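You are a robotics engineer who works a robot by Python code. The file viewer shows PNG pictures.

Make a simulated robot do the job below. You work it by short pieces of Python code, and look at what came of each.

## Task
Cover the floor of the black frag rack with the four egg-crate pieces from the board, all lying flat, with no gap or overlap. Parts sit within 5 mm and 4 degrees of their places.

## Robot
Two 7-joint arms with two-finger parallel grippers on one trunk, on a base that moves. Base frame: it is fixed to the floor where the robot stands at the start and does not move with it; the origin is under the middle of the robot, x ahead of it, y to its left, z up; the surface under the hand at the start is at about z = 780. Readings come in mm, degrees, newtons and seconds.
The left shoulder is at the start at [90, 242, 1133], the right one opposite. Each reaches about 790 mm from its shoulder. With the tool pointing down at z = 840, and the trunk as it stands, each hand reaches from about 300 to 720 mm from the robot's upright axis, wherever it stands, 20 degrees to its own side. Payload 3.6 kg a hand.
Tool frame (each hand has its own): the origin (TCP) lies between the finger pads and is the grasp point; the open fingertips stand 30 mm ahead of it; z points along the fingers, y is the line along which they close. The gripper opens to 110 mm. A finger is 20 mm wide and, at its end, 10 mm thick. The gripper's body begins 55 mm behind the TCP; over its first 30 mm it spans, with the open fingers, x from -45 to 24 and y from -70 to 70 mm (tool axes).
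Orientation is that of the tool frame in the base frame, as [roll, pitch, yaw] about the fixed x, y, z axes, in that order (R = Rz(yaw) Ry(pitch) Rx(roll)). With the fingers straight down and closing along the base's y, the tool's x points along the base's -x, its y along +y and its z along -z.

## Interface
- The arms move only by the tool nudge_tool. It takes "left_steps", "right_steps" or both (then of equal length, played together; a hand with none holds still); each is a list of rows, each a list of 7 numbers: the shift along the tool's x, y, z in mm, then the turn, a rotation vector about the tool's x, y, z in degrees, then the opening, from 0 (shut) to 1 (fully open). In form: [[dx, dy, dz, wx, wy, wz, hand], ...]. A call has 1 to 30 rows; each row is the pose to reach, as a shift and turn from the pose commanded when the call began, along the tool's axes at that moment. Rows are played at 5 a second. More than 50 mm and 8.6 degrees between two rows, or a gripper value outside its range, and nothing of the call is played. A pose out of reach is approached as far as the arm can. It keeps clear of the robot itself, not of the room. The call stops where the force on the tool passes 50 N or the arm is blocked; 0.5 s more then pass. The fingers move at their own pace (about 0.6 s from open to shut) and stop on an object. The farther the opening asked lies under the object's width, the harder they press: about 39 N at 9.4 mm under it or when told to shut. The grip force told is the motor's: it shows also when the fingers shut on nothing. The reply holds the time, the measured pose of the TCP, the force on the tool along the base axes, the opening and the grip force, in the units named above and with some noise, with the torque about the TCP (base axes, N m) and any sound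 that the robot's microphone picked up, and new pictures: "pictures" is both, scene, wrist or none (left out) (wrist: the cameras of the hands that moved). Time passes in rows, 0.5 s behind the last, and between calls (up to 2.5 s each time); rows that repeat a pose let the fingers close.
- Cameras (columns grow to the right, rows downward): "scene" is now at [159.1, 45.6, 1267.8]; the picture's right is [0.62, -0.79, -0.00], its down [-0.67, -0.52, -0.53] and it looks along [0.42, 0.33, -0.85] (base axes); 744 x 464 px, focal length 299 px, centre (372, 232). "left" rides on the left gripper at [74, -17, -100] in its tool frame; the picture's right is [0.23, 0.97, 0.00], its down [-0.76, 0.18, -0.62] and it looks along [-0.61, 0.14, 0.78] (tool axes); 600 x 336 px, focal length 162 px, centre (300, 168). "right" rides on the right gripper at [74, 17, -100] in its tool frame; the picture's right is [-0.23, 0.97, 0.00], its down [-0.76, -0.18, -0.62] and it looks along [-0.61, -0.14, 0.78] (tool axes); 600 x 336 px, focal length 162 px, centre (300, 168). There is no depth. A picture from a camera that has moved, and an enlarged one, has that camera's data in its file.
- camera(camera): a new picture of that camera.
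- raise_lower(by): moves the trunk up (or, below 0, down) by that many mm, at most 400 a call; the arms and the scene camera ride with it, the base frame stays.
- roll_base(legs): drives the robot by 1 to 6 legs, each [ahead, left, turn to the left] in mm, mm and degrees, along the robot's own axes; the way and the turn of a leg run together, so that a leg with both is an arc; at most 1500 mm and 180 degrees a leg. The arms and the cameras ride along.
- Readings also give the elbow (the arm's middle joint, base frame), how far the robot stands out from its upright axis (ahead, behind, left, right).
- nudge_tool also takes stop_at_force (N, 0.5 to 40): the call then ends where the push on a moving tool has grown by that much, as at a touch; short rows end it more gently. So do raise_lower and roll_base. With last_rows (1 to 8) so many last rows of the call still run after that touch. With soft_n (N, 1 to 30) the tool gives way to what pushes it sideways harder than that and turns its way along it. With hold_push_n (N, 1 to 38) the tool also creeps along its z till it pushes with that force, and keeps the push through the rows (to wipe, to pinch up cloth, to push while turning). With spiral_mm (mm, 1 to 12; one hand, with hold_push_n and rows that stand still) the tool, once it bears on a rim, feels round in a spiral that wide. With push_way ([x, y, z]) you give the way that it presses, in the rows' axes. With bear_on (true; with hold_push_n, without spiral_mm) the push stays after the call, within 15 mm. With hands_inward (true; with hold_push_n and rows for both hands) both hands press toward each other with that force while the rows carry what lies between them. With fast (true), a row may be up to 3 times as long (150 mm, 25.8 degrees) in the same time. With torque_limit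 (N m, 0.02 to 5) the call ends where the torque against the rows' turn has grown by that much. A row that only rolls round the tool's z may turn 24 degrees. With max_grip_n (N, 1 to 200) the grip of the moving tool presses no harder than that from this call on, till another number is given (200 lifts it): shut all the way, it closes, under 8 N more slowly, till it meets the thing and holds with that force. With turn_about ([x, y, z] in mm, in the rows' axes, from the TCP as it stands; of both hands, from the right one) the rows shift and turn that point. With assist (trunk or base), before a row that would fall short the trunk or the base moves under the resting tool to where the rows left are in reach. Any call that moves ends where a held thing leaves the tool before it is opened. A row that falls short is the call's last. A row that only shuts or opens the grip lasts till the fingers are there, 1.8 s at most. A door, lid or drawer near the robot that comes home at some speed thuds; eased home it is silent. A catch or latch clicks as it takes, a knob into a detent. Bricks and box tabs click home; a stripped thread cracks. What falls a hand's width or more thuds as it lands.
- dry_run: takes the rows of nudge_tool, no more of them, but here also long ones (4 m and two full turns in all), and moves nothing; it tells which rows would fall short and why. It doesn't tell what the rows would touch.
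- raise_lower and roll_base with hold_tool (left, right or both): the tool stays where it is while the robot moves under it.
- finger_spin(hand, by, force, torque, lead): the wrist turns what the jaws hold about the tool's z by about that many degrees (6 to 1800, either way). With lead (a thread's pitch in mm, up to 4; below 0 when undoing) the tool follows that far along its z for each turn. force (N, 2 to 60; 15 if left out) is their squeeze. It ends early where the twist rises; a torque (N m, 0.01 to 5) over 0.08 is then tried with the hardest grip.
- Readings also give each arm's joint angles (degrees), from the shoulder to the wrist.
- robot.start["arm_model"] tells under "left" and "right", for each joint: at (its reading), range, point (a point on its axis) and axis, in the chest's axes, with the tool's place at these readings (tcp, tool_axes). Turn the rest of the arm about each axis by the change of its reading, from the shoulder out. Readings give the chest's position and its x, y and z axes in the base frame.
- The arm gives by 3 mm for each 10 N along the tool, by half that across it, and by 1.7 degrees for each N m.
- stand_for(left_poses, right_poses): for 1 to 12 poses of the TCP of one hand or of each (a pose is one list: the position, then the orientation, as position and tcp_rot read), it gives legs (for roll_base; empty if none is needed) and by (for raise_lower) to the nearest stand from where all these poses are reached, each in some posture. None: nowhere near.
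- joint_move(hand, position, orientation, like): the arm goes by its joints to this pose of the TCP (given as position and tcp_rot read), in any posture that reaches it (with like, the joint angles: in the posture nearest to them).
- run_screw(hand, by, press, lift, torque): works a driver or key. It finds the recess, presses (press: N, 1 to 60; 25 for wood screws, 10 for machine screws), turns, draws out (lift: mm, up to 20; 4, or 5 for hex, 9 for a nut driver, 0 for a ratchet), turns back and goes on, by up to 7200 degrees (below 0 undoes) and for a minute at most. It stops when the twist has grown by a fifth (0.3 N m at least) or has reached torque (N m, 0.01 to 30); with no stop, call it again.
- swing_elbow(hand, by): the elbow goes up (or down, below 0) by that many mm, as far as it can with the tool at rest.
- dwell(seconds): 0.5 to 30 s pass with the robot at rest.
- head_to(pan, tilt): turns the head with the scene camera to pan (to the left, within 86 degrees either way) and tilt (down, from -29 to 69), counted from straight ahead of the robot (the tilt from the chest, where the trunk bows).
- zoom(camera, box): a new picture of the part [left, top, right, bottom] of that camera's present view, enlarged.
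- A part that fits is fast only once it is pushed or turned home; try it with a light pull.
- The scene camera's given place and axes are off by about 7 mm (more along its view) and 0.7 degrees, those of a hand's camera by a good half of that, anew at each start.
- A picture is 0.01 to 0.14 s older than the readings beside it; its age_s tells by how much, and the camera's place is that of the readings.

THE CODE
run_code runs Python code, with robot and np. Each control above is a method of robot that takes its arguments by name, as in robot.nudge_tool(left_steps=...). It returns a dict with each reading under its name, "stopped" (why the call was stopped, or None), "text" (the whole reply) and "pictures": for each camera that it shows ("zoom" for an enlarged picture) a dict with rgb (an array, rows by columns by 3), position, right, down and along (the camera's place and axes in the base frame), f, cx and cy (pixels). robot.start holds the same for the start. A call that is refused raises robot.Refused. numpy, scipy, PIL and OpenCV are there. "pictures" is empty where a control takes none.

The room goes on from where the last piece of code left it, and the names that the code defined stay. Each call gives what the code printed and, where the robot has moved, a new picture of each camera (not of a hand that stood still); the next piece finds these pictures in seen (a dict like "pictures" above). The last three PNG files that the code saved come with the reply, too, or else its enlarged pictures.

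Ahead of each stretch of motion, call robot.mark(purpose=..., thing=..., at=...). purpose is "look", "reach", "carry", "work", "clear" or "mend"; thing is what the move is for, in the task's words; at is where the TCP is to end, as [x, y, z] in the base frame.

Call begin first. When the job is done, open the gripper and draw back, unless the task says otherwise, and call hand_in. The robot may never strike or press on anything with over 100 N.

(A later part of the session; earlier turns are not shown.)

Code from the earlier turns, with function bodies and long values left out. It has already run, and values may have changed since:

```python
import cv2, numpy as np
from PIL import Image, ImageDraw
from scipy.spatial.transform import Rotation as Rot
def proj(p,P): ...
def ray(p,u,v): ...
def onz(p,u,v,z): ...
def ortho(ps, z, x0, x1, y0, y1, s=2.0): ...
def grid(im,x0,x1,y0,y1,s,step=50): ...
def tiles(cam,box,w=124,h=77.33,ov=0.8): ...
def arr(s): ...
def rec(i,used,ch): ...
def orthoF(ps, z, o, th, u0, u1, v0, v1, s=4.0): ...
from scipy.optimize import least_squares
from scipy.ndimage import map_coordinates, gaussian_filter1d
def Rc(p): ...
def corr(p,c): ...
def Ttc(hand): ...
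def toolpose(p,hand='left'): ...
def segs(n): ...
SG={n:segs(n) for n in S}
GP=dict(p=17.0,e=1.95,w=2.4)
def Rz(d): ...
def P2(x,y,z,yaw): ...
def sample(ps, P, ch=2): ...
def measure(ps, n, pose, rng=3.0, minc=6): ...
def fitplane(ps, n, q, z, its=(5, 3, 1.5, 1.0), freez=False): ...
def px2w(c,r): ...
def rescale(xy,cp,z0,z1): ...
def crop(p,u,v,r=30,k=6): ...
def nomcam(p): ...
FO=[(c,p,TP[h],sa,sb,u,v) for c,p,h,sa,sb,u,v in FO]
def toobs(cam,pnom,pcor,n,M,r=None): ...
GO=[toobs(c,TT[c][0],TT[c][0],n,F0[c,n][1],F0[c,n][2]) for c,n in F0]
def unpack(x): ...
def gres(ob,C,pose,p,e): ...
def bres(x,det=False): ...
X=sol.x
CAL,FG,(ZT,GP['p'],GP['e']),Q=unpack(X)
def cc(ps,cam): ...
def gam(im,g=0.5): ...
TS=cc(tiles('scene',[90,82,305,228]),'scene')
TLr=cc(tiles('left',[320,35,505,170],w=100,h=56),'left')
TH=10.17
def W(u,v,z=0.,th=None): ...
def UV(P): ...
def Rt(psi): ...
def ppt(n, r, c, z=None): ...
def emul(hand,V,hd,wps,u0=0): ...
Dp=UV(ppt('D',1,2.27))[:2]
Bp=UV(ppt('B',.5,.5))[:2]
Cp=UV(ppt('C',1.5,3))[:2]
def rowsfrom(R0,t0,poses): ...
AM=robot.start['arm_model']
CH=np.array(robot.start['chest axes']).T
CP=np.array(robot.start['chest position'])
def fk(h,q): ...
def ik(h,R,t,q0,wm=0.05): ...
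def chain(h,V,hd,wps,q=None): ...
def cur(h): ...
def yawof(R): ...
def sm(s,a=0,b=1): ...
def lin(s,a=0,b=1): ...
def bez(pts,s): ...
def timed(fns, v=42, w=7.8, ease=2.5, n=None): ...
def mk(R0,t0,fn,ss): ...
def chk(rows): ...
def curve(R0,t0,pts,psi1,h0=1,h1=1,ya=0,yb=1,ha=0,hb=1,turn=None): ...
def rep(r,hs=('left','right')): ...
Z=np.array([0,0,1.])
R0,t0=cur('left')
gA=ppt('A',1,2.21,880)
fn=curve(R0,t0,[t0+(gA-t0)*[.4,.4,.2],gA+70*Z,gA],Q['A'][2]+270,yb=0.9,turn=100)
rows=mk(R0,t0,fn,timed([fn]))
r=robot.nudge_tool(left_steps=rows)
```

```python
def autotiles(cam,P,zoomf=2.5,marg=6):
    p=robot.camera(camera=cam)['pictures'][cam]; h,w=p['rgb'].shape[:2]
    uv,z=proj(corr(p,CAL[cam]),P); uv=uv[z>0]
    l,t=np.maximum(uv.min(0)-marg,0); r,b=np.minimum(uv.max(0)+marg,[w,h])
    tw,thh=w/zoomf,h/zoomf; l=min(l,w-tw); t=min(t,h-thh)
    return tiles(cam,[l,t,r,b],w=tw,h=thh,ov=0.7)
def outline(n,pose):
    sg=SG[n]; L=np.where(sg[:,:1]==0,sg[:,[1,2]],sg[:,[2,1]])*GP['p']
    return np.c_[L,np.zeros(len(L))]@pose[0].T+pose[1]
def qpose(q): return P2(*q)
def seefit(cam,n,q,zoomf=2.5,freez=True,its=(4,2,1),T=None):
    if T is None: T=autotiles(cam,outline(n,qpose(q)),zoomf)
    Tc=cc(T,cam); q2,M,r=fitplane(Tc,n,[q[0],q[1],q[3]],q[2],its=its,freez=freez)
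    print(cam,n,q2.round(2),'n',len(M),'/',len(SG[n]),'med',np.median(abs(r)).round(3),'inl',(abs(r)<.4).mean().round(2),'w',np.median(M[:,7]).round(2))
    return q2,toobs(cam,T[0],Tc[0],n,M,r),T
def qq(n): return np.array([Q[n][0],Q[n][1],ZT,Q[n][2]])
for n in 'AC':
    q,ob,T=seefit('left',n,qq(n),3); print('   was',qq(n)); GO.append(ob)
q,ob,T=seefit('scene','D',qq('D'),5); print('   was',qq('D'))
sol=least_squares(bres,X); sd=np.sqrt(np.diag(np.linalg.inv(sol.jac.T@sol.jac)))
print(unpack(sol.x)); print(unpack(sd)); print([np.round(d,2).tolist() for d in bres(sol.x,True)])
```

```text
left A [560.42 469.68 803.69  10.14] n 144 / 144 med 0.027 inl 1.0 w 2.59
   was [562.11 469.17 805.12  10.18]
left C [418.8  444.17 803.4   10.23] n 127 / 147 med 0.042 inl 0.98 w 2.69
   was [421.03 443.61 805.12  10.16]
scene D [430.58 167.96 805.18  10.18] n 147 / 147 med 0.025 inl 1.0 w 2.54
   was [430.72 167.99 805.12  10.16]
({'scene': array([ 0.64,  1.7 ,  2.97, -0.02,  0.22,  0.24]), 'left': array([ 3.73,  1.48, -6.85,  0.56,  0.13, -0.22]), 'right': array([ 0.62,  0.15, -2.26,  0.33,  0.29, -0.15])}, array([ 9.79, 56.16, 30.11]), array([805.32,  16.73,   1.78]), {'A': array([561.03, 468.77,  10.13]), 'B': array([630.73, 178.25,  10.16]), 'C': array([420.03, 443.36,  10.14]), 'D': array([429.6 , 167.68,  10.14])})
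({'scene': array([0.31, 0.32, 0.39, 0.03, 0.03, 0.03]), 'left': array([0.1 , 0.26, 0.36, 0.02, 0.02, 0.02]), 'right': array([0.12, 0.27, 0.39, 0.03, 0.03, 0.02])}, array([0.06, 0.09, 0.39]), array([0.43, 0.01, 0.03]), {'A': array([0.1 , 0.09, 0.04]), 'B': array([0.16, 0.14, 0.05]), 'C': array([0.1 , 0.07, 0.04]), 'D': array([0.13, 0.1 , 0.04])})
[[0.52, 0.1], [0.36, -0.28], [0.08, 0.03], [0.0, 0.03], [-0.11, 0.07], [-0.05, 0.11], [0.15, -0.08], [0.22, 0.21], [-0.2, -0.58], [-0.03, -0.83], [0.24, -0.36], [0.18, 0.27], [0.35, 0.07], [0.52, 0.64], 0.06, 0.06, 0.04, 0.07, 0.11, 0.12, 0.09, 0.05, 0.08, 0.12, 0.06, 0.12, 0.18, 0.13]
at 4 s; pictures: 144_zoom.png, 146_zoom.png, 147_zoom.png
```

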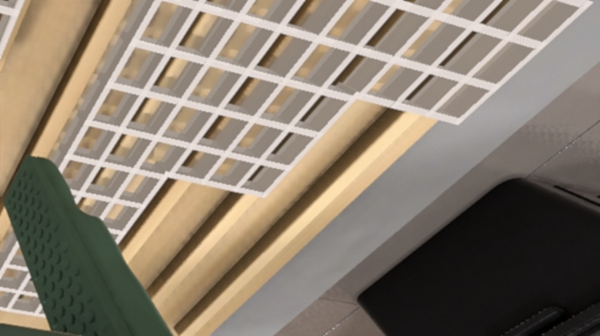

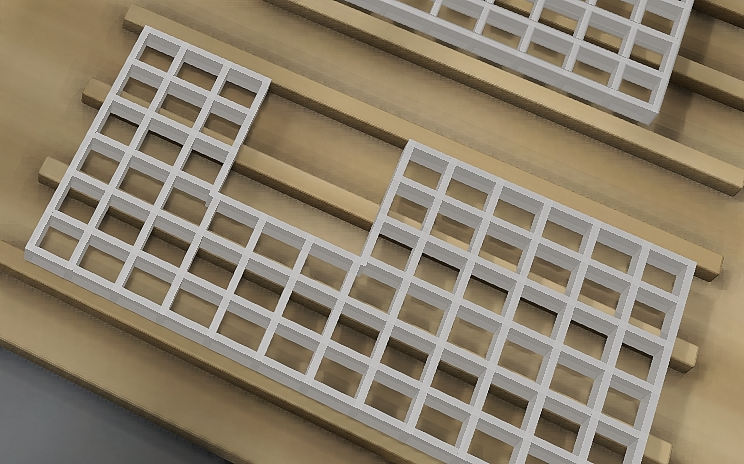

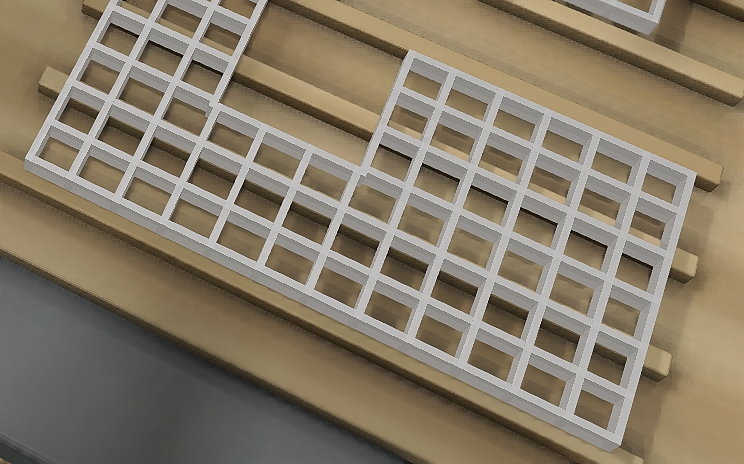

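```python
def distort(D,L):
    xy=D[:,:2]/D[:,2:]; r2=(xy**2).sum(1,keepdims=True)
    return np.c_[xy*(1+L[0]/100+L[1]/100*r2),np.ones(len(D))]
def bres2(x,mode,det=False):
    C,fg,(zt,p,e),Qq=unpack(x); out=[]; dd=[]
    Ls={c:x[36+2*i:38+2*i] for i,c in enumerate(('scene','left','right'))}
    sh={k:x[42+6*i:48+6*i] for i,k in enumerate(SH)}
    def camq(c,pic):
        k=(c,tuple(pic['position'].round(0))); return corr(corr(pic,sh.get(k,np.zeros(6))),C[c])
    for c,pic,(R,t),sa,sb,u,v in FO:
        q=corr(pic,C[c]) if c!='scene' else camq(c,pic)
        Pc=(t+R@np.array([sa*fg[0],sb*fg[1],fg[2]])-q['position'])@Rc(q)
        d=distort(np.array([[(u-pic['cx'])/pic['f'],(v-pic['cy'])/pic['f'],1]]),Ls[c])[0]
        r=Pc[:2]-d[:2]*Pc[2]; out.append(r/(mode['sf'] if c=='scene' else 0.15)); dd.append(r)
    for cam,pn,n,M,D in GO:
        qv=Qq[n]; R,t=P2(qv[0],qv[1],zt,qv[2]); q=camq(cam,pn)
        o=(q['position']-t)@R; d=distort(D,Ls[cam])@Rc(q).T@R; L=o+d*(-o[2]/d[:,2])[:,None]
        r=np.where(M[:,0]==0,L[:,0],L[:,1])-(M[:,1]*p+M[:,2]*e); out.append(r/0.3); dd.append(np.sqrt((r**2).mean()))
    out.append(x[0:6]/[4,4,6,.45,.45,.45]); out.append(x[6:18]/np.tile([2.5,2.5,3.5,.3,.3,.3],2)); out.append((fg-[10,55.5,30])/[1,.6,.4])
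    out.append(x[36:42]/mode['l']); out.append(x[42:]/np.tile([mode['t']]*3+[mode['r']]*3,len(SH)))
    return dd if det else np.concatenate(out)
SH=sorted({(o[0],tuple(o[1]['position'].round(0))) for o in GO}); print(SH)
for mode in (dict(l=1,t=1e-3,r=1e-4,sf=.35),dict(l=1e-3,t=.7,r=.15,sf=1),dict(l=1,t=.7,r=.15,sf=1)):
    s2=least_squares(bres2,np.r_[sol.x,np.zeros(6+6*len(SH))],args=(mode,)); print(mode,s2.cost)
    print(unpack(s2.x)); print(s2.x[36:42]); print(s2.x[42:].reshape(-1,6)); print([np.round(d,2).tolist() for d in bres2(s2.x,mode,True)])
print(r['text'])
```

```text
[('left', (np.float64(247.0), np.float64(391.0), np.float64(1202.0))), ('left', (np.float64(562.0), np.float64(282.0), np.float64(978.0))), ('right', (np.float64(331.0), np.float64(98.0), np.float64(1197.0))), ('scene', (np.float64(159.0), np.float64(46.0), np.float64(1268.0)))]
{'l': 1, 't': 0.001, 'r': 0.0001, 'sf': 0.35} 140.1681069793469
({'scene': array([0.51, 2.08, 2.11, 0.04, 0.24, 0.23]), 'left': array([ 3.68,  1.6 , -7.57,  0.55,  0.12, -0.21]), 'right': array([ 0.33,  0.09, -2.56,  0.32,  0.35, -0.12])}, array([ 9.82, 56.27, 30.13]), array([805.61,  16.72,   1.77]), {'A': array([561.08, 468.65,  10.12]), 'B': array([630.64, 178.34,  10.15]), 'C': array([420.12, 443.21,  10.12]), 'D': array([429.6 , 167.76,  10.15])})
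[-0.18 -0.25 -0.15 -0.07 -0.06 -0.1 ]
[[-0. -0.  0.  0. -0.  0.]
 [-0.  0. -0. -0. -0. -0.]
 [-0. -0.  0.  0. -0. -0.]
 [ 0.  0.  0.  0.  0.  0.]]
[[0.69, 0.06], [0.53, -0.34], [0.11, -0.06], [0.04, -0.08], [-0.03, 0.13], [0.04, 0.18], [0.31, -0.06], [0.38, 0.24], [-0.34, -0.54], [-0.14, -0.81], [0.25, -0.33], [-0.08, 0.04], [0.15, -0.17], [0.64, 0.68], 0.06, 0.06, 0.05, 0.06, 0.14, 0.1, 0.11, 0.06, 0.08, 0.1, 0.06, 0.11, 0.13, 0.12]
{'l': 0.001, 't': 0.7, 'r': 0.15, 'sf': 1} 57.30526589434005
({'scene': array([0.51, 1.92, 3.7 , 0.07, 0.23, 0.19]), 'left': array([ 3.82,  1.  , -6.2 ,  0.42,  0.16, -0.15]), 'right': array([ 0.47, -0.42, -2.44,  0.08,  0.36, -0.09])}, array([ 9.79, 56.06, 30.07]), array([805.62,  16.72,   1.76]), {'A': array([561.44, 468.95,  10.16]), 'B': array([631.15, 178.61,  10.15]), 'C': array([420.43, 443.39,  10.16]), 'D': array([430.08, 168.12,  10.15])})
[-0.  0. -0.  0.  0. -0.]
[[-0.01 -0.07 -0.07  0.02 -0.05 -0.1 ]
 [-0.74  0.51 -1.25  0.06 -0.02 -0.1 ]
 [-0.18 -0.5   0.51  0.08  0.04  0.01]
 [ 0.02  0.06  0.05  0.01  0.03  0.02]]
[[0.11, 0.13], [-0.02, -0.18], [0.04, 0.0], [-0.07, 0.03], [-0.05, 0.03], [0.03, -0.0], [-0.01, -0.11], [0.04, 0.11], [0.08, -0.54], [0.26, -0.78], [0.59, -0.32], [-0.07, 0.13], [0.14, -0.05], [0.23, 0.45], 0.05, 0.05, 0.04, 0.06, 0.1, 0.09, 0.05, 0.04, 0.05, 0.08, 0.03, 0.07, 0.09, 0.07]
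{'l': 1, 't': 0.7, 'r': 0.15, 'sf': 1} 56.53475378395742
({'scene': array([0.49, 2.  , 3.51, 0.08, 0.23, 0.19]), 'left': array([ 3.79,  0.94, -6.18,  0.4 ,  0.17, -0.15]), 'right': array([ 0.45, -0.41, -2.45,  0.08,  0.36, -0.08])}, array([ 9.79, 56.04, 30.07]), array([805.56,  16.72,   1.76]), {'A': array([561.55, 469.01,  10.16]), 'B': array([631.22, 178.69,  10.15]), 'C': array([420.54, 443.45,  10.16]), 'D': array([430.16, 168.18,  10.15])})
[-0.07  0.01 -0.03  0.03 -0.03 -0.02]
[[-0.08 -0.17 -0.03  0.02 -0.04 -0.1 ]
 [-0.79  0.5  -1.24  0.07 -0.04 -0.1 ]
 [-0.15 -0.49  0.47  0.08  0.04  0.01]
 [ 0.02  0.06  0.05  0.01  0.03  0.02]]
[[0.11, 0.13], [-0.03, -0.18], [0.04, 0.0], [-0.07, 0.03], [-0.05, 0.03], [0.03, 0.0], [-0.02, -0.12], [0.04, 0.11], [0.09, -0.52], [0.27, -0.76], [0.55, -0.34], [-0.05, 0.16], [0.16, -0.01], [0.22, 0.46], 0.05, 0.05, 0.04, 0.06, 0.1, 0.09, 0.05, 0.04, 0.05, 0.08, 0.03, 0.07, 0.09, 0.06]
clock: 3.9
left_position: [531.3, 351.3, 880.0]
left_tcp_rot: [-180.0, 0.1, -79.9]
left_force: [0.9, -0.5, 0.2]
left_wrist_torque: [0.0, -0.01, 0.02]
left_gripper_width: 109.9
left_grasp_force: 0.1
left_joint angles: [-49.1, 137.4, 29.7, 91.6, 132.5, -62.5, 145.6]
left_elbow: [308.2, 442.2, 1232.1]
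right_position: [403.3, 79.8, 1096.1]
right_tcp_rot: [179.9, -0.1, 179.9]
right_force: [0.9, -0.2, -0.1]
right_wrist_torque: [-0.03, 0.01, -0.02]
right_gripper_width: 109.8
right_grasp_force: 0.1
right_joint angles: [128.8, -1.1, -92.1, 87.3, -96.6, 107.8, -126.8]
right_elbow: [364.2, -208.5, 1277.9]
left joints allow a turn about the tool's z of: [330.0, -30.0]
trunk travel left (down, up): [-250.0, 513.0]
robot x, y, heading: [0.6, 0.7, -0.1]
stands out: [603.0, 284.0, 520.0, 296.0]
chest position: [69.6, 0.2, 1139.2]
chest axes: [[0.981, 0.0, -0.1941], [0.0, 1.0, -0.0001], [0.1941, 0.0001, 0.981]]
head pan, tilt: [38.2, 57.9]
at 4 s; pictures: none, as the robot has not moved
```

```python
for i in range(3):
    for h in ('left','right'):
        c=robot.camera(camera=h); R,t=toolpose(c['pictures'][h],h)
        print(h,t.round(2),Rot.from_matrix(R).as_euler('xyz',degrees=True).round(2),c.get('clock'),c.get(h+'_position'),c.get(h+'_tcp_rot'),c['pictures'][h]['age_s'])
print(c.keys()); print(c['text'])
def fkr(h,rd):
    global CH,CP
    a,b=CH,CP; CH=np.array(rd['chest axes']).T; CP=np.array(rd['chest position']); o=fk(h,np.array(rd[h+'_joint angles'])); CH,CP=a,b; return o
for rd in (robot.start,r):
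    for h in ('left','right'):
        o=fkr(h,rd); print(h,o[1],Rot.from_matrix(o[0]).as_euler('xyz',degrees=True),rd[h+'_position'])
p=robot.camera(camera='scene')['pictures']['scene']; print(nomcam(p))
```

```text
left [531.77 352.21 878.54] [-179.95    0.12  -80.  ] None None None 0.038
right [ 404.4    79.92 1097.17] [-179.99   -0.1   179.95] None None None 0.049
left [531.77 352.21 878.54] [-179.95    0.12  -80.  ] None None None 0.038
right [ 404.4    79.92 1097.17] [-179.99   -0.1   179.95] None None None 0.049
left [531.77 352.21 878.54] [-179.95    0.12  -80.  ] None None None 0.038
right [ 404.4    79.92 1097.17] [-179.99   -0.1   179.95] None None None 0.049
dict_keys(['stopped', 'text', 'taken', 'pictures'])
taken
left [ 320.61  408.3  1103.11] [179.95   0.1  179.88] [321.5, 407.6, 1102.6]
right [ 403.73   81.61 1096.88] [-179.97    0.    179.86] [403.4, 80.2, 1095.8]
left [531.05 351.7  880.34] [180.     0.17 -79.96] [531.3, 351.3, 880.0]
right [ 402.5    80.54 1097.12] [179.9   -0.11 179.96] [403.3, 79.8, 1096.1]
{'position': array([ 158. ,   45.5, 1270. ]), 'right': array([ 0.62, -0.79, -0.  ]), 'down': array([-0.67, -0.52, -0.53]), 'along': array([ 0.42,  0.33, -0.85]), 'f': 298.7, 'cx': 372.0, 'cy': 232.0}
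at 4 s; pictures: none, as the robot has not moved
```

```python
mode=dict(l=1e-3,t=.7,r=.15,sf=1)
s2=least_squares(bres2,np.r_[sol.x,np.zeros(6+6*len(SH))],args=(mode,)); X2=s2.x
CAL,FG,(ZT,GP['p'],GP['e']),Q=unpack(X2); U3=3*GP['p']
qA,ob,T=seefit('left','A',qq('A'),3)
def lpt(q,r,c): return np.array(q[:3])+Rz(q[3])@np.array([-r*U3,-c*U3,0])
R0,t0=cur('left'); g=lpt(qA,1,2.21)+Z*(30-6.5); print(g,t0)
fn=curve(R0,t0,[np.r_[g[:2],t0[2]-15],np.r_[g[:2],g[2]+15],g],qA[3]+270,yb=0.5)
rows=mk(R0,t0,fn,timed([fn],v=14,ease=2)); print(chk(rows))
robot.mark(purpose='reach',thing='first egg-crate piece (far left on the board)',at=g.round(1).tolist())
r=robot.nudge_tool(left_steps=rows); rep(r,['left']); print(r['left_position'])
qA2,ob,T=seefit('left','A',qA,3)
R1,t1=cur('left'); print('grip point in tool',(lpt(qA2,1,2.21)-t1)@R1, qA2[3]+270-360-yawof(R1))
```

```text
left A [560.56 469.11 804.37  10.08] n 144 / 144 med 0.03 inl 1.0 w 2.59
[530.58 351.19 827.87] [531.77 352.21 878.54]
(6, np.float64(12.7), np.float64(0.08))
t 6.2 stopped None
left cam-pose [528.97 351.12 830.98] uv [582.66 252.21] [-179.94    0.15  -79.92] F [0.4, -0.2, -0.4] w 109.9 g 0.0 q [-55.9, 139.0, 29.5, 89.5, 128.4, -55.6, 144.6]
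  | left joints allow a turn about the tool's z of: [320.0, -30.0]
[529.9, 350.0, 830.8]
left A [559.35 470.2  805.51  10.22] n 122 / 144 med 0.035 inl 1.0 w 2.63
grip point in tool [-0.88 -0.83 25.47] 0.1331619832328954
at 6 s; pictures: scene, left, 163_zoom.png, 164_zoom.png, 165_zoom.png
```

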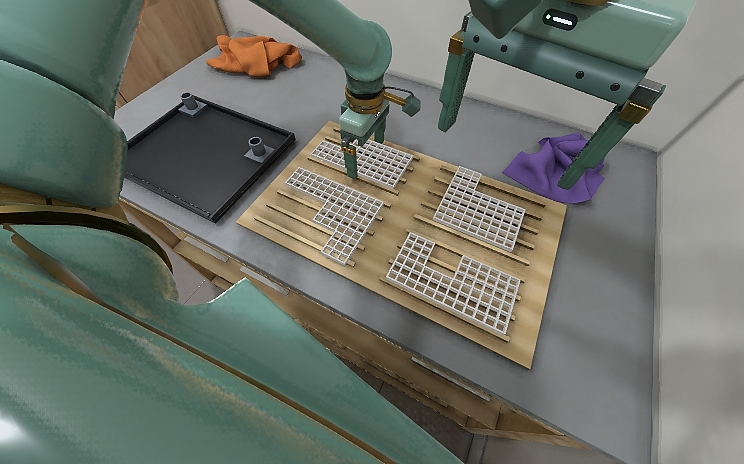

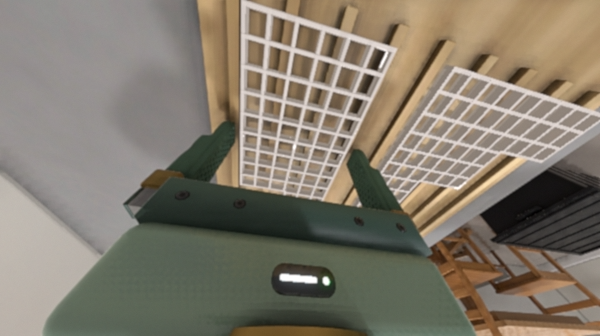

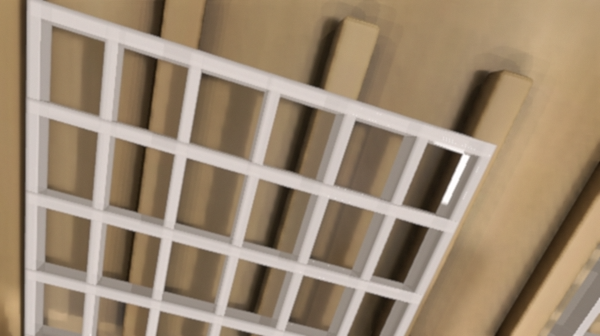

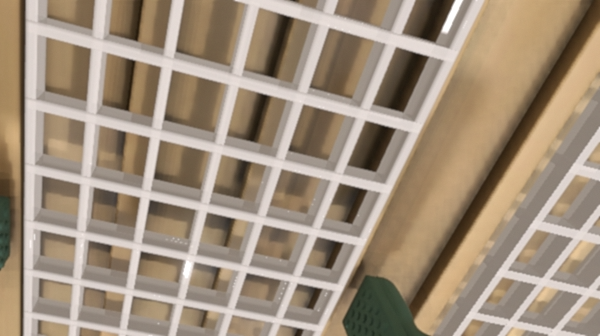

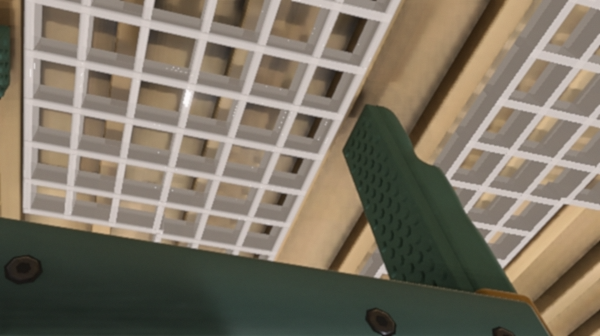

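```python
robot.mark(purpose='reach',thing='first egg-crate piece (far left on the board)',at=g.round(1).tolist())
r=robot.nudge_tool(left_steps=[[0,-0.7,2,0,0,0,1],[0,-0.7,2,0,0,0,0.7]],max_grip_n=20); rep(r,['left']); print(r['left_position'])
qA2,ob,T=seefit('left','A',qA2,3)
R1,t1=cur('left'); print('grip point in tool',(lpt(qA2,1,2.21)-t1)@R1, qA2[3]+270-360-yawof(R1))
a=robot.zoom(camera='left',box=[190,100,290,156])['pictures']['zoom']; b=robot.zoom(camera='left',box=[300,130,400,186])['pictures']['zoom']
Image.fromarray(np.hstack([a['rgb'],b['rgb']])).save('o1.png')
```

```text
t 7.5 stopped None
left cam-pose [532.16 349.74 827.45] uv [585.55 250.28] [-179.94   -0.1   -79.44] F [-1.1, 0.0, 0.7] w 98.6 g 18.8 q [-56.4, 139.2, 29.5, 89.0, 128.7, -55.3, 144.7]
  | left joints allow a turn about the tool's z of: [320.0, -30.0]
[530.6, 349.6, 827.4]
left A [561.86 468.8  804.54  10.16] n 122 / 144 med 0.026 inl 1.0 w 2.64
grip point in tool [-1.14 -0.06 22.91] -0.3985682554659462
at 8 s; pictures: scene, left, o1.png
```

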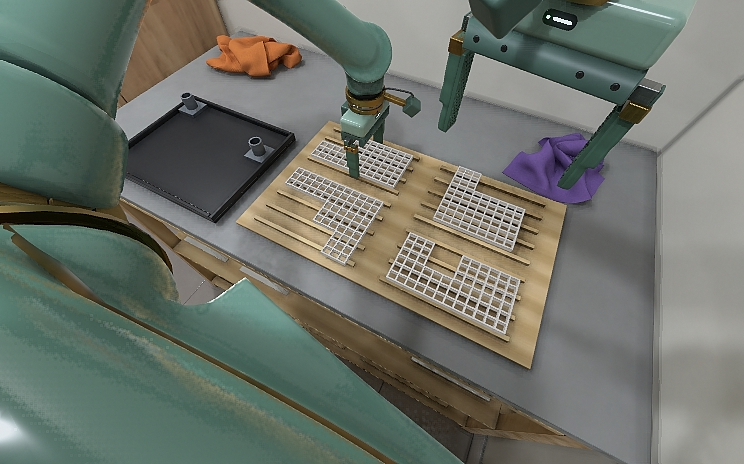

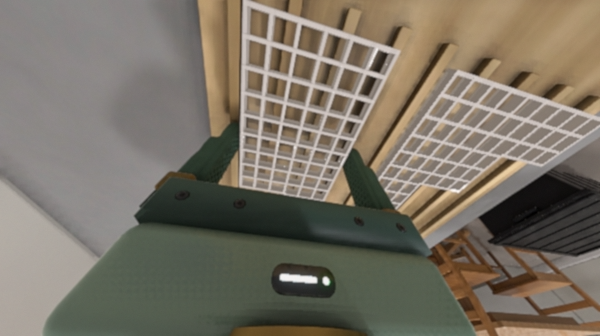

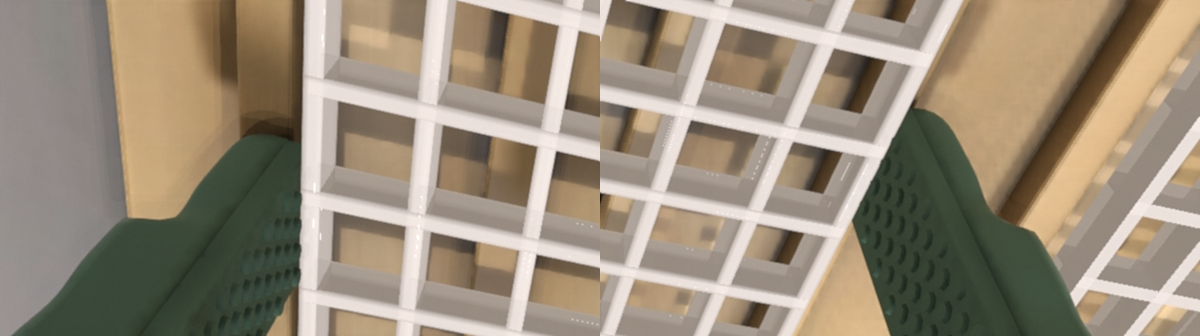

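```python
R0,t0=cur('left'); g=np.array([415,350,895.])
fn=curve(R0,t0,[t0+60*Z,np.r_[(g[:2]+t0[:2])/2,g[2]],g],180,h0=.7,h1=.7,ya=0.2,turn=-100)
rows=mk(R0,t0,fn,timed([fn],v=25)); print(chk(rows),robot.dry_run(left_steps=rows)['text'])
robot.mark(purpose='carry',thing='first egg-crate piece',at=g.tolist())
r=robot.nudge_tool(left_steps=rows); rep(r,['left']); print(r['left_position'])
```

```text
(17, np.float64(18.7), np.float64(7.55)) every row is in reach
t 11.4 stopped None
left cam-pose [415.3  349.77 896.  ] uv [470.53 270.94] [-179.87    0.03  179.84] F [-0.5, 1.5, -0.2] w 98.5 g 19.2 q [-40.1, 112.0, 35.6, 121.7, 115.3, -80.0, 69.3]
  | left joints allow a turn about the tool's z of: [240.0, -130.0]
[414.7, 350.8, 896.7]
at 11 s; pictures: scene, left
```

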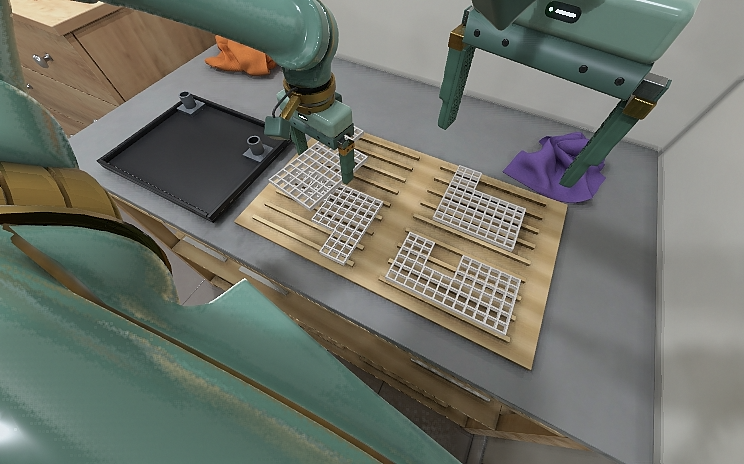

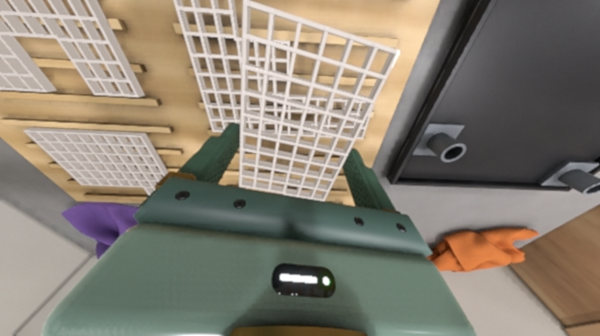

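```python
ph=dict(GO[12][1]); ph.update(f=162.2,cx=300,cy=168); ph=corr(ph,CAL['left']); print(ph['position'])
for px in [(520,157),(467,190),(560,165),(599,180),(590,95),(599,130),(430,230)]:
    print(px,[UV(onz(ph,*px,z)).round(0) for z in (0,300)])
def full6(cam,n,pose,T,its=(2,1)):
    Tc=cc(T,cam); cp=Tc[0]['position']; R,t=pose
    for rng in its:
        M=measure(Tc,n,(R,t),rng); D=M[:,3:6]-cp
        def mkp(x): return R@Rot.from_rotvec(x[3:],degrees=True).as_matrix(),t+x[:3]
        def res(x):
            R2,t2=mkp(x); o=(cp-t2)@R2; d=D@R2; L=o+d*(-o[2]/d[:,2])[:,None]
            return np.where(M[:,0]==0,L[:,0],L[:,1])-(M[:,1]*GP['p']+M[:,2]*GP['e'])
        s=least_squares(res,np.zeros(6),loss='cauchy',f_scale=0.15); R,t=mkp(s.x)
    print(' full6',n,'n',len(M),'med',np.median(abs(s.fun)).round(3),'inl',(abs(s.fun)<.3).mean().round(2))
    return R,t
def held(h,n,rel,zoomf=3):
    R,t=cur(h); pose=(R@rel[0],R@rel[1]+t); T=autotiles(h,outline(n,pose),zoomf)
    R2,t2=full6(h,n,pose,T); rel=(R.T@R2,(t2-t)@R)
    print(' in tool',rel[1].round(2),Rot.from_matrix(np.diag([1,-1,-1])@rel[0]).as_euler('xyz',degrees=True).round(2)); return rel
relA=(R1.T@Rz(qA2[3]),(qA2[:3]-t1)@R1); print(relA[1],Rot.from_matrix(np.diag([1,-1,-1])@relA[0]).as_euler('xyz',degrees=True))
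relA=held('left','A',relA)
Image.fromarray(seen['left']['rgb']).save('o1.png')
```

```text
[559.2  277.76 983.86]
(520, 157) [array([-1122.,   462.,     0.]), array([-597.,  374.,  300.])]
(467, 190) [array([-1037.,   836.,    -0.]), array([-538.,  634.,  300.])]
(560, 165) [array([-1494.,   450.,     0.]), array([-856.,  366.,  300.])]
(599, 180) [array([-1988.,   492.,     0.]), array([-1199.,   395.,   300.])]
(590, 95) [array([-1063.,    37.,     0.]), array([-556.,   79.,  300.])]
(599, 130) [array([-1400.,   178.,     0.]), array([-790.,  177.,  300.])]
(430, 230) [array([-1174.,  1451.,     0.]), array([-633., 1062.,  300.])]
[-111.65  -50.99   22.77] [ 0.1   0.06 89.6 ]
 full6 A n 122 med 0.032 inl 1.0
 in tool [-111.51  -50.95   22.91] [ 0.03 -0.02 89.61]
at 11 s; pictures: o1.png
```

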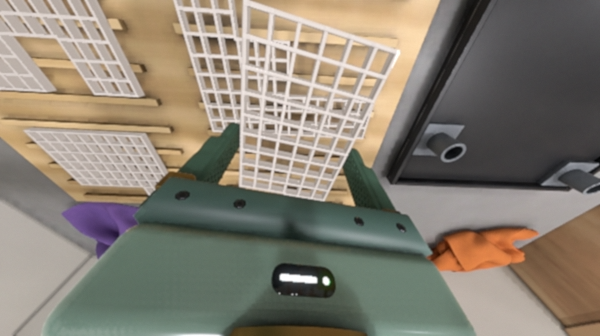

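```python
robot.mark(purpose='carry',thing='first egg-crate piece',at=W(411,780,896).round(0).tolist())
r=robot.roll_base(legs=[[0,0,10.3],[-4,432,0]]); rep(r); print(r['robot x, y, heading'])
r2=robot.head_to(pan=5,tilt=50); print(r2['head pan, tilt'],r2['robot x, y, heading'])
```

```text
t 15.6 stopped None
left cam-pose [259.   849.26 896.1 ] uv [404.88 790.19] [-179.94   -0.14 -169.5 ] F [-0.5, -0.4, -0.7] w 98.5 g 18.9 q [-40.2, 111.9, 35.5, 121.8, 115.1, -80.0, 69.3]
right cam-pose [ 298.38  583.31 1096.27] uv [396.69 521.46] [ 179.99   -0.18 -169.52] F [1.0, 0.1, 0.0] w 109.8 g 0.1 q [129.5, -1.2, -91.9, 87.2, -96.5, 108.2, -126.9]
[-86.2, 430.4, 10.5]
[5.0, 50.0] [-86.1, 430.1, 10.5]
at 17 s; pictures: scene, right, left
```

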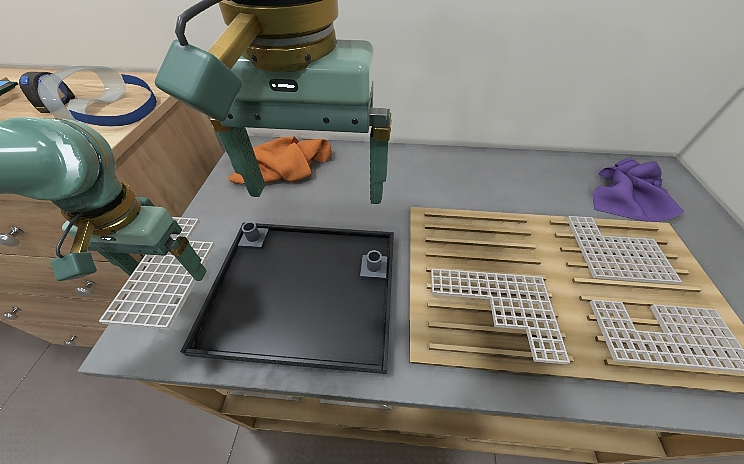

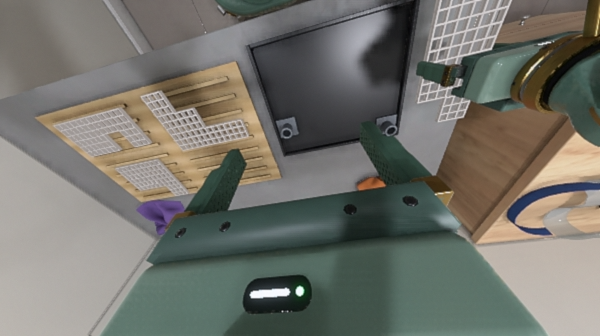

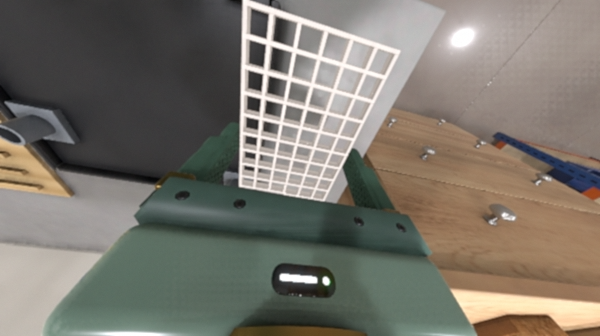

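```python
def register(cam,names,zoomf,T=None):
    # correction of this shot, so that the known pieces fit
    if T is None: T=[t for n in names for t in autotiles(cam,outline(n,P2(*qq(n))),zoomf)]
    c=np.array(CAL[cam])
    for rng in (4,2,1):
        Tc=[corr(p,c) for p in T]; obs=[toobs(cam,T[0],Tc[0],n,measure(Tc,n,P2(*qq(n)),rng)) for n in names]
        def res(x): return np.concatenate([gres(o,{cam:x},P2(*qq(o[2])),GP['p'],GP['e']) for o in obs]+[0.02*(x-CAL[cam])/[1,1,1,.15,.15,.15]])
        s=least_squares(res,c,loss='cauchy',f_scale=0.2 if rng<3 else 1); c=s.x
    print(cam,'extra',(c-CAL[cam]).round(2),'med',np.median(abs(s.fun)).round(3),len(s.fun)); return c
cS=register('scene','BCD',5); cR=register('right','BCD',5)
TS2n=tiles('scene',[170,210,405,385]); TR2n=tiles('right',[235,0,425,165],w=100,h=56)
TS2=[corr(p,cS) for p in TS2n]; TR2=[corr(p,cR) for p in TR2n]
for i,T in enumerate((TS2,TR2)):
    im=gam(orthoF(T,800,(0,0),TH,290,610,410,770,3.2))
    grid(im,290,610,410,770,3.2,step=20).save(f'o{i+1}.png')
print(UV(TS2[0]['position']),UV(TR2[0]['position']))
```

```text
scene extra [-0.28  0.47 -0.03  0.04  0.05  0.02] med 0.039 438
right extra [ 0.35  0.41 -0.   -0.03  0.03 -0.07] med 0.049 444
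[ 178.37  445.72 1272.45] [ 321.48  538.69 1197.91]
at 17 s; pictures: o1.png, o2.png
```

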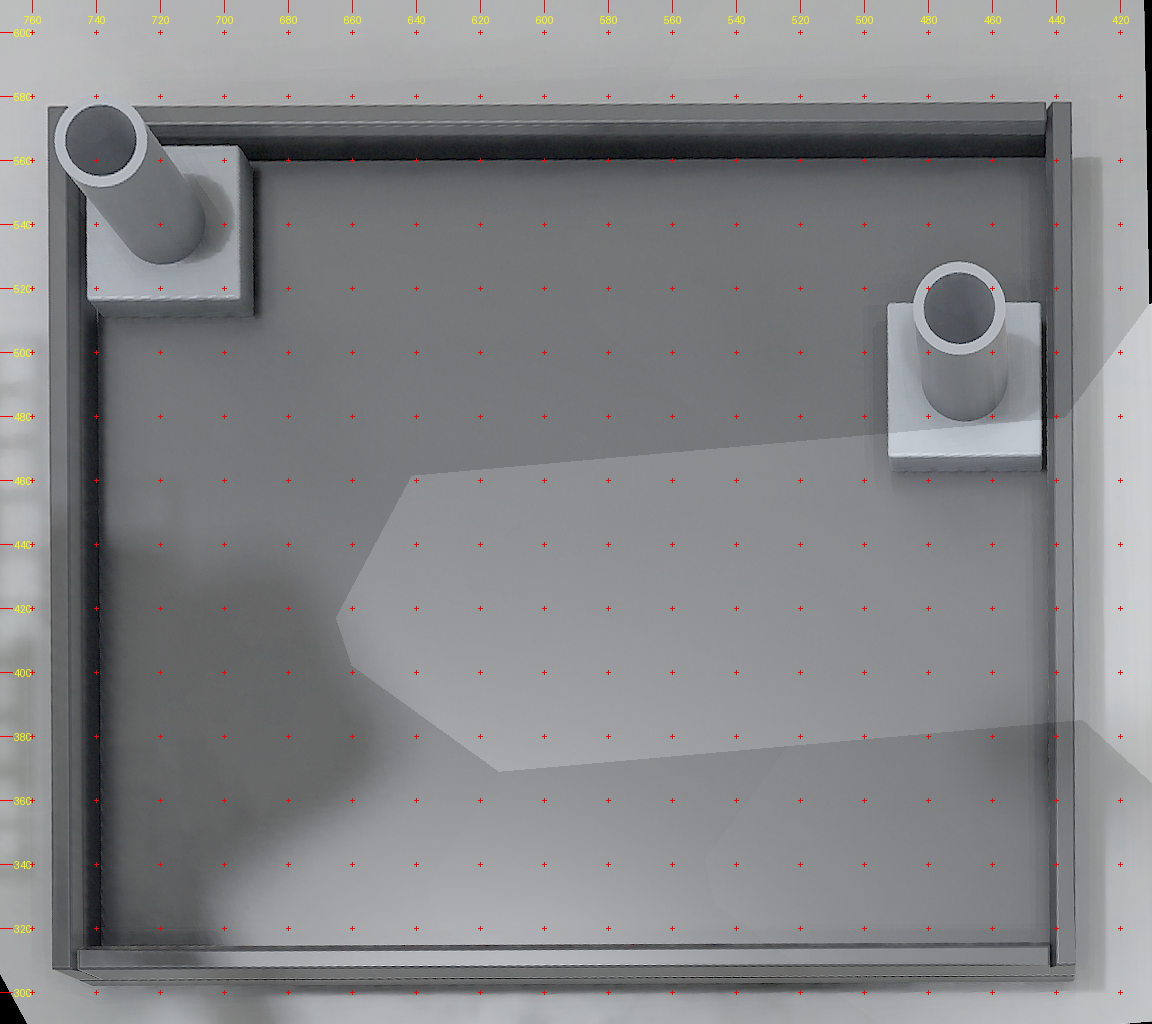

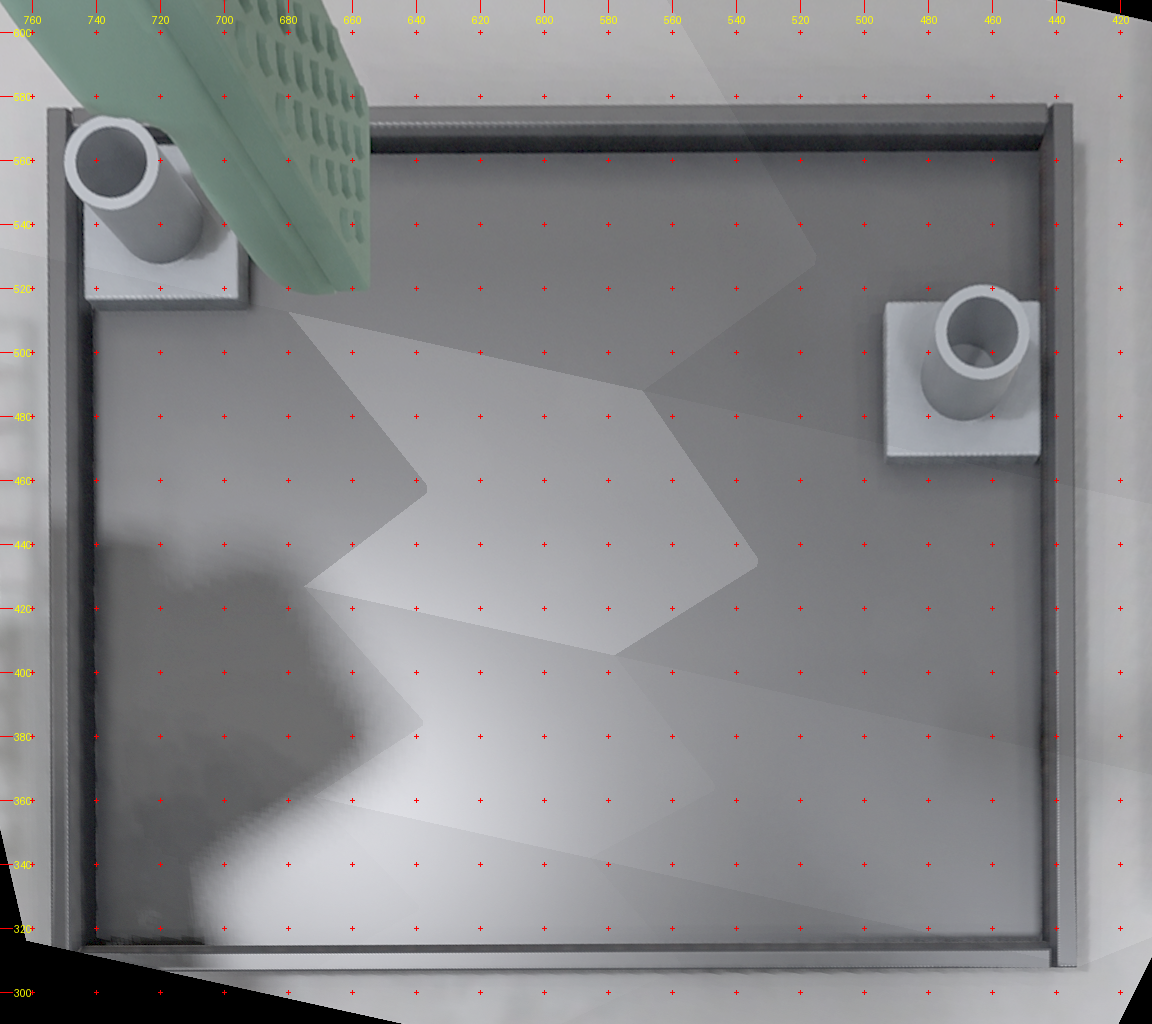

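```python
RP=dict(hu=126.3,hv=151.3,zf=791.3,zc=800,zt=803.7,ct=1.8,co=7.5,ph=24.1,zp=800.2,U=U3)
def redges(P):
    # rack frame: x ahead, y left, origin in the middle, z as in the base frame. (name, axis of the normal, outward sign, coordinate, z, from, to)
    E=[]
    for ax,h,l in ((0,P['hu'],P['hv']),(1,P['hv'],P['hu'])):
        for sg in (1,-1):
            for nm,off,z in (('floor',0,P['zf']),('cham',0,P['zc']),('tin',P['ct'],P['zt']),('tout',P['co'],P['zt'])):
                E.append((nm,ax,sg,sg*(h+off),z,-(120 if ax else 145),(120 if ax else 145)))
    for k,(cx,cy) in enumerate(((2*P['U'],2.5*P['U']),(P['U'],-2.5*P['U']))):
        for ax,c,o in ((0,cx,cy),(1,cy,cx)):
            for sg in (1,-1): E.append(('plate%d'%k,ax,sg,c+sg*P['ph'],P['zp'],o-20,o+20))
    return E
def rmeasure(ps,pose,P,rng=1.2,use=None,step=8,ming=0.05):
    R,t=pose; cp=(ps[0]['position']-t)@R; out=[]; st=.1; o=np.arange(-rng-1,rng+1.01,st); l=np.linspace(-3,3,9)
    for ei,(nm,ax,sg,c,z,a,b) in enumerate(redges(P)):
        if use and not use(nm,ax,sg): continue
        if nm=='floor' and (c-cp[ax])*sg<60: continue
        if nm=='cham' and (c-cp[ax])*sg<-60: continue
        al=np.arange(a,b+.1,step); A=c+o[None,:,None]+0*al[:,None,None]+0*l; B=al[:,None,None]+0*o[None,:,None]+l
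        L=np.stack([A,B,0*A+z] if ax==0 else [B,A,0*A+z],-1)
        val,idx=sample(ps,L@R.T+t,None); g=abs(gaussian_filter1d(np.sqrt(val.mean(2)+1),2.0,axis=1,order=1))/st/5
        for i in range(len(al)):
            if idx[i]<0: continue
            j=10+g[i,10:-10].argmax(); y=g[i]
            if y[j]<ming or y[j-1]>y[j] or y[j+1]>y[j]: continue
            m=c+o[j]+st*.5*(y[j-1]-y[j+1])/(y[j-1]-2*y[j]+y[j+1]-1e-9)
            out.append([ei,*(R@np.array([m,al[i],z] if ax==0 else [al[i],m,z])+t),y[j]])
    return np.array(out).reshape(-1,5)
def rres(M,cp,pose,P):
    E=redges(P); ei=M[:,0].astype(int); ax=np.array([e[1] for e in E])[ei]; c=np.array([e[3] for e in E])[ei]; z=np.array([e[4] for e in E])[ei]
    R,t=pose; o=(cp-t)@R; d=(M[:,1:4]-cp)@R; L=o+d*((z-o[2])/d[:,2])[:,None]
    return np.where(ax==0,L[:,0],L[:,1])-c
VW=[TS,TLr,TS2,TR2]; keys=['hu','hv','zf','zc','zt','ct','co','ph','zp','U']
x=np.r_[W(440.9,593.3)[:2],10.38,[RP[k] for k in keys],np.zeros(9)]
def rp(x): return dict(zip(keys,x[3:13]))
def vp(x,i):
    d=np.zeros(3) if i==2 else x[13:].reshape(3,3)[[0,1,None,2][i]]
    return P2(x[0]+d[0],x[1]+d[1],0,x[2]+d[2])
for rng in (1.5,1.0,0.8):
    Ms=[rmeasure(T,vp(x,i),rp(x),rng) for i,T in enumerate(VW)]
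    def res(x): return np.concatenate([rres(M,T[0]['position'],vp(x,i),rp(x)) for i,(M,T) in enumerate(zip(Ms,VW))]+[x[13:]*np.tile([.3,.3,2],3)])
    s=least_squares(res,x,loss='cauchy',f_scale=0.2); x=s.x
print(UV([x[0],x[1],0]),x[2],{k:round(v,2) for k,v in rp(x).items()},x[13:],np.median(abs(s.fun)))
E=redges(rp(x))
for ei,e in enumerate(E):
    o=[]
    for i,(M,T) in enumerate(zip(Ms,VW)):
        rr=rres(M,T[0]['position'],vp(x,i),rp(x))[M[:,0]==ei]; o.append('%5.2f(%2d)'%(np.median(rr),len(rr)) if len(rr) else '    -    ')
    print(e[:3],*o)
XR=x.copy()
```

```text
[440.58 593.27   0.  ] 10.450817792452474 {'hu': np.float64(125.89), 'hv': np.float64(150.84), 'zf': np.float64(792.06), 'zc': np.float64(801.29), 'zt': np.float64(803.89), 'ct': np.float64(2.07), 'co': np.float64(7.65), 'ph': np.float64(24.02), 'zp': np.float64(800.5), 'U': np.float64(50.02)} [ 0.38 -1.3   0.01  0.75 -1.03  0.04  0.18  0.66 -0.02] 0.1577378395125848
('floor', 0, 1) -0.00(33)  0.21(27)  0.03(35)  0.18(30)
('cham', 0, 1)  0.33(37) -0.18(30)  0.35(36) -0.09(29)
('tin', 0, 1)  0.02(37) -0.44(30) -0.12(36) -0.16(29)
('tout', 0, 1) -0.00(37) -0.08(31)  0.03(37)  0.15(28)
('floor', 0, -1)     -         -         -         -    
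('cham', 0, -1)     -      0.17(37)     -     -0.02(37)
('tin', 0, -1) -0.61(36) -0.00(37) -0.62(37) -0.44(36)
('tout', 0, -1) -0.59(37)  0.55(37)  0.22(37)  0.26(33)
('floor', 1, 1) -0.11(27)  0.06(25) -0.21(28) -0.13(27)
('cham', 1, 1) -0.03(28) -0.03(27) -0.00(31)  0.00(31)
('tin', 1, 1) -0.06(28) -0.16(28)  0.22(31)  0.24(31)
('tout', 1, 1)  0.00(29) -0.08(29)  0.05(31)  0.14(31)
('floor', 1, -1)     -         -         -     -0.06(31)
('cham', 1, -1)     -         -      0.17(31) -0.33(15)
('tin', 1, -1) -0.54(29)  0.75(30) -0.02(31)  0.04(31)
('tout', 1, -1)  0.26(31)  0.17(11) -0.23(31) -0.35(31)
('plate0', 0, 1) -0.06( 5)  0.30( 6) -0.05( 4) -0.10( 1)
('plate0', 0, -1)  0.26( 6) -0.09( 6)  0.04( 6) -0.01( 6)
('plate0', 1, 1)  0.22( 3)  0.35( 5) -0.19( 5)  0.11( 4)
('plate0', 1, -1)  0.44( 6)  0.07( 6)  0.01( 6)  0.17( 3)
('plate1', 0, 1) -0.17( 5) -0.18( 5) -0.20( 4) -0.01( 4)
('plate1', 0, -1) -0.13( 6) -0.12( 6) -0.21( 6) -0.05( 6)
('plate1', 1, 1) -0.00( 4)  0.71( 4)  0.02( 6) -0.10( 6)
('plate1', 1, -1) -0.14( 6)  0.80( 1)  0.06( 6) -0.03( 6)
at 17 s; pictures: none, as the robot has not moved
```

```python
RP=rp(XR); RK=np.array(XR[:3]); RK[2]=10.42; ZP=801.0
GOAL={'A':(1.5,1,-90),'D':(2.5,-3,-90),'B':(-.5,-1,180),'C':(-2.5,-3,180)}
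def goalpose(n,rk,dx=0,dy=0,z=ZP,dyaw=0):
    a,b,y=GOAL[n]; return Rz(rk[2]+y+dyaw),np.array([rk[0],rk[1],z])+Rz(rk[2])@np.array([a*U3+dx,b*U3+dy,0])
def toolfor(pose,rel): R=pose[0]@rel[0].T; return R,pose[1]-R@rel[1]
def UVp(t): return UV(t).round(1)
RLg,tLg=toolfor(goalpose('A',RK,0,-19,ZP+20),relA); print(UVp(tLg),yawof(RLg))
RL0,tL0=cur('left'); RR0,tR0=cur('right')
fl=curve(RL0,tL0,[np.r_[tLg[:2]+(tL0-tLg)[:2]*.4,tL0[2]],np.r_[tLg[:2],tL0[2]],tLg],yawof(RLg),h0=.7,h1=.7)
gD=ppt('D',1,2.27,880)
fr=curve(RR0,tR0,[tR0+(gD-tR0)*[.45,.45,.1],gD+110*Z,gD],Q['D'][2]+90,yb=0.9,turn=-90)
sr=timed([fr],v=44); n=len(sr); sl=np.r_[np.zeros(n-11),timed([fl],n=11,ease=3.5)]
rl=mk(RL0,tL0,fl,sl); rr=mk(RR0,tR0,fr,sr); print(chk(rl),chk(rr)); d=robot.dry_run(left_steps=rl,right_steps=rr); print(d['text'])
if 'every row' in d['text']:
    robot.mark(purpose='carry',thing='first egg-crate piece into the frag rack (right hand goes to the notched piece)',at=tLg.round(1).tolist())
    r=robot.nudge_tool(left_steps=rl,right_steps=rr); rep(r); print(r['left_position'],tLg,r['right_position'],gD,r['right_elbow'])
```

```text
[403.6 674.4 844. ] -169.19056675241916
(17, np.float64(19.2), np.float64(0.06)) (17, np.float64(43.1), np.float64(7.65))
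every row is in reach
t 21.4 stopped None
left cam-pose [279.71 734.11 843.36] uv [404.94 673.19] [-179.93   -0.01 -169.47] F [0.5, 0.0, -1.7] w 98.5 g 19.8 q [-54.9, 135.0, 40.8, 123.9, 103.9, -63.8, 89.9]
right cam-pose [400.67  47.31 881.03] uv [402.73 -24.18] [179.98  -0.05 100.26] F [-0.3, 0.1, 0.6] w 109.8 g 0.1 q [115.4, 86.9, -115.1, 110.8, -121.9, 94.7, -94.1]
  | left joints allow a turn about the tool's z of: [260.0, -80.0]
  | right joints allow a turn about the tool's z of: [260.0, -80.0]
[278.3, 735.2, 843.6] [278.19 735.12 843.99] [401.4, 48.7, 880.0] [400.77  47.2  880.  ] [154.2, -88.0, 1128.2]
at 21 s; pictures: scene, right, left
```

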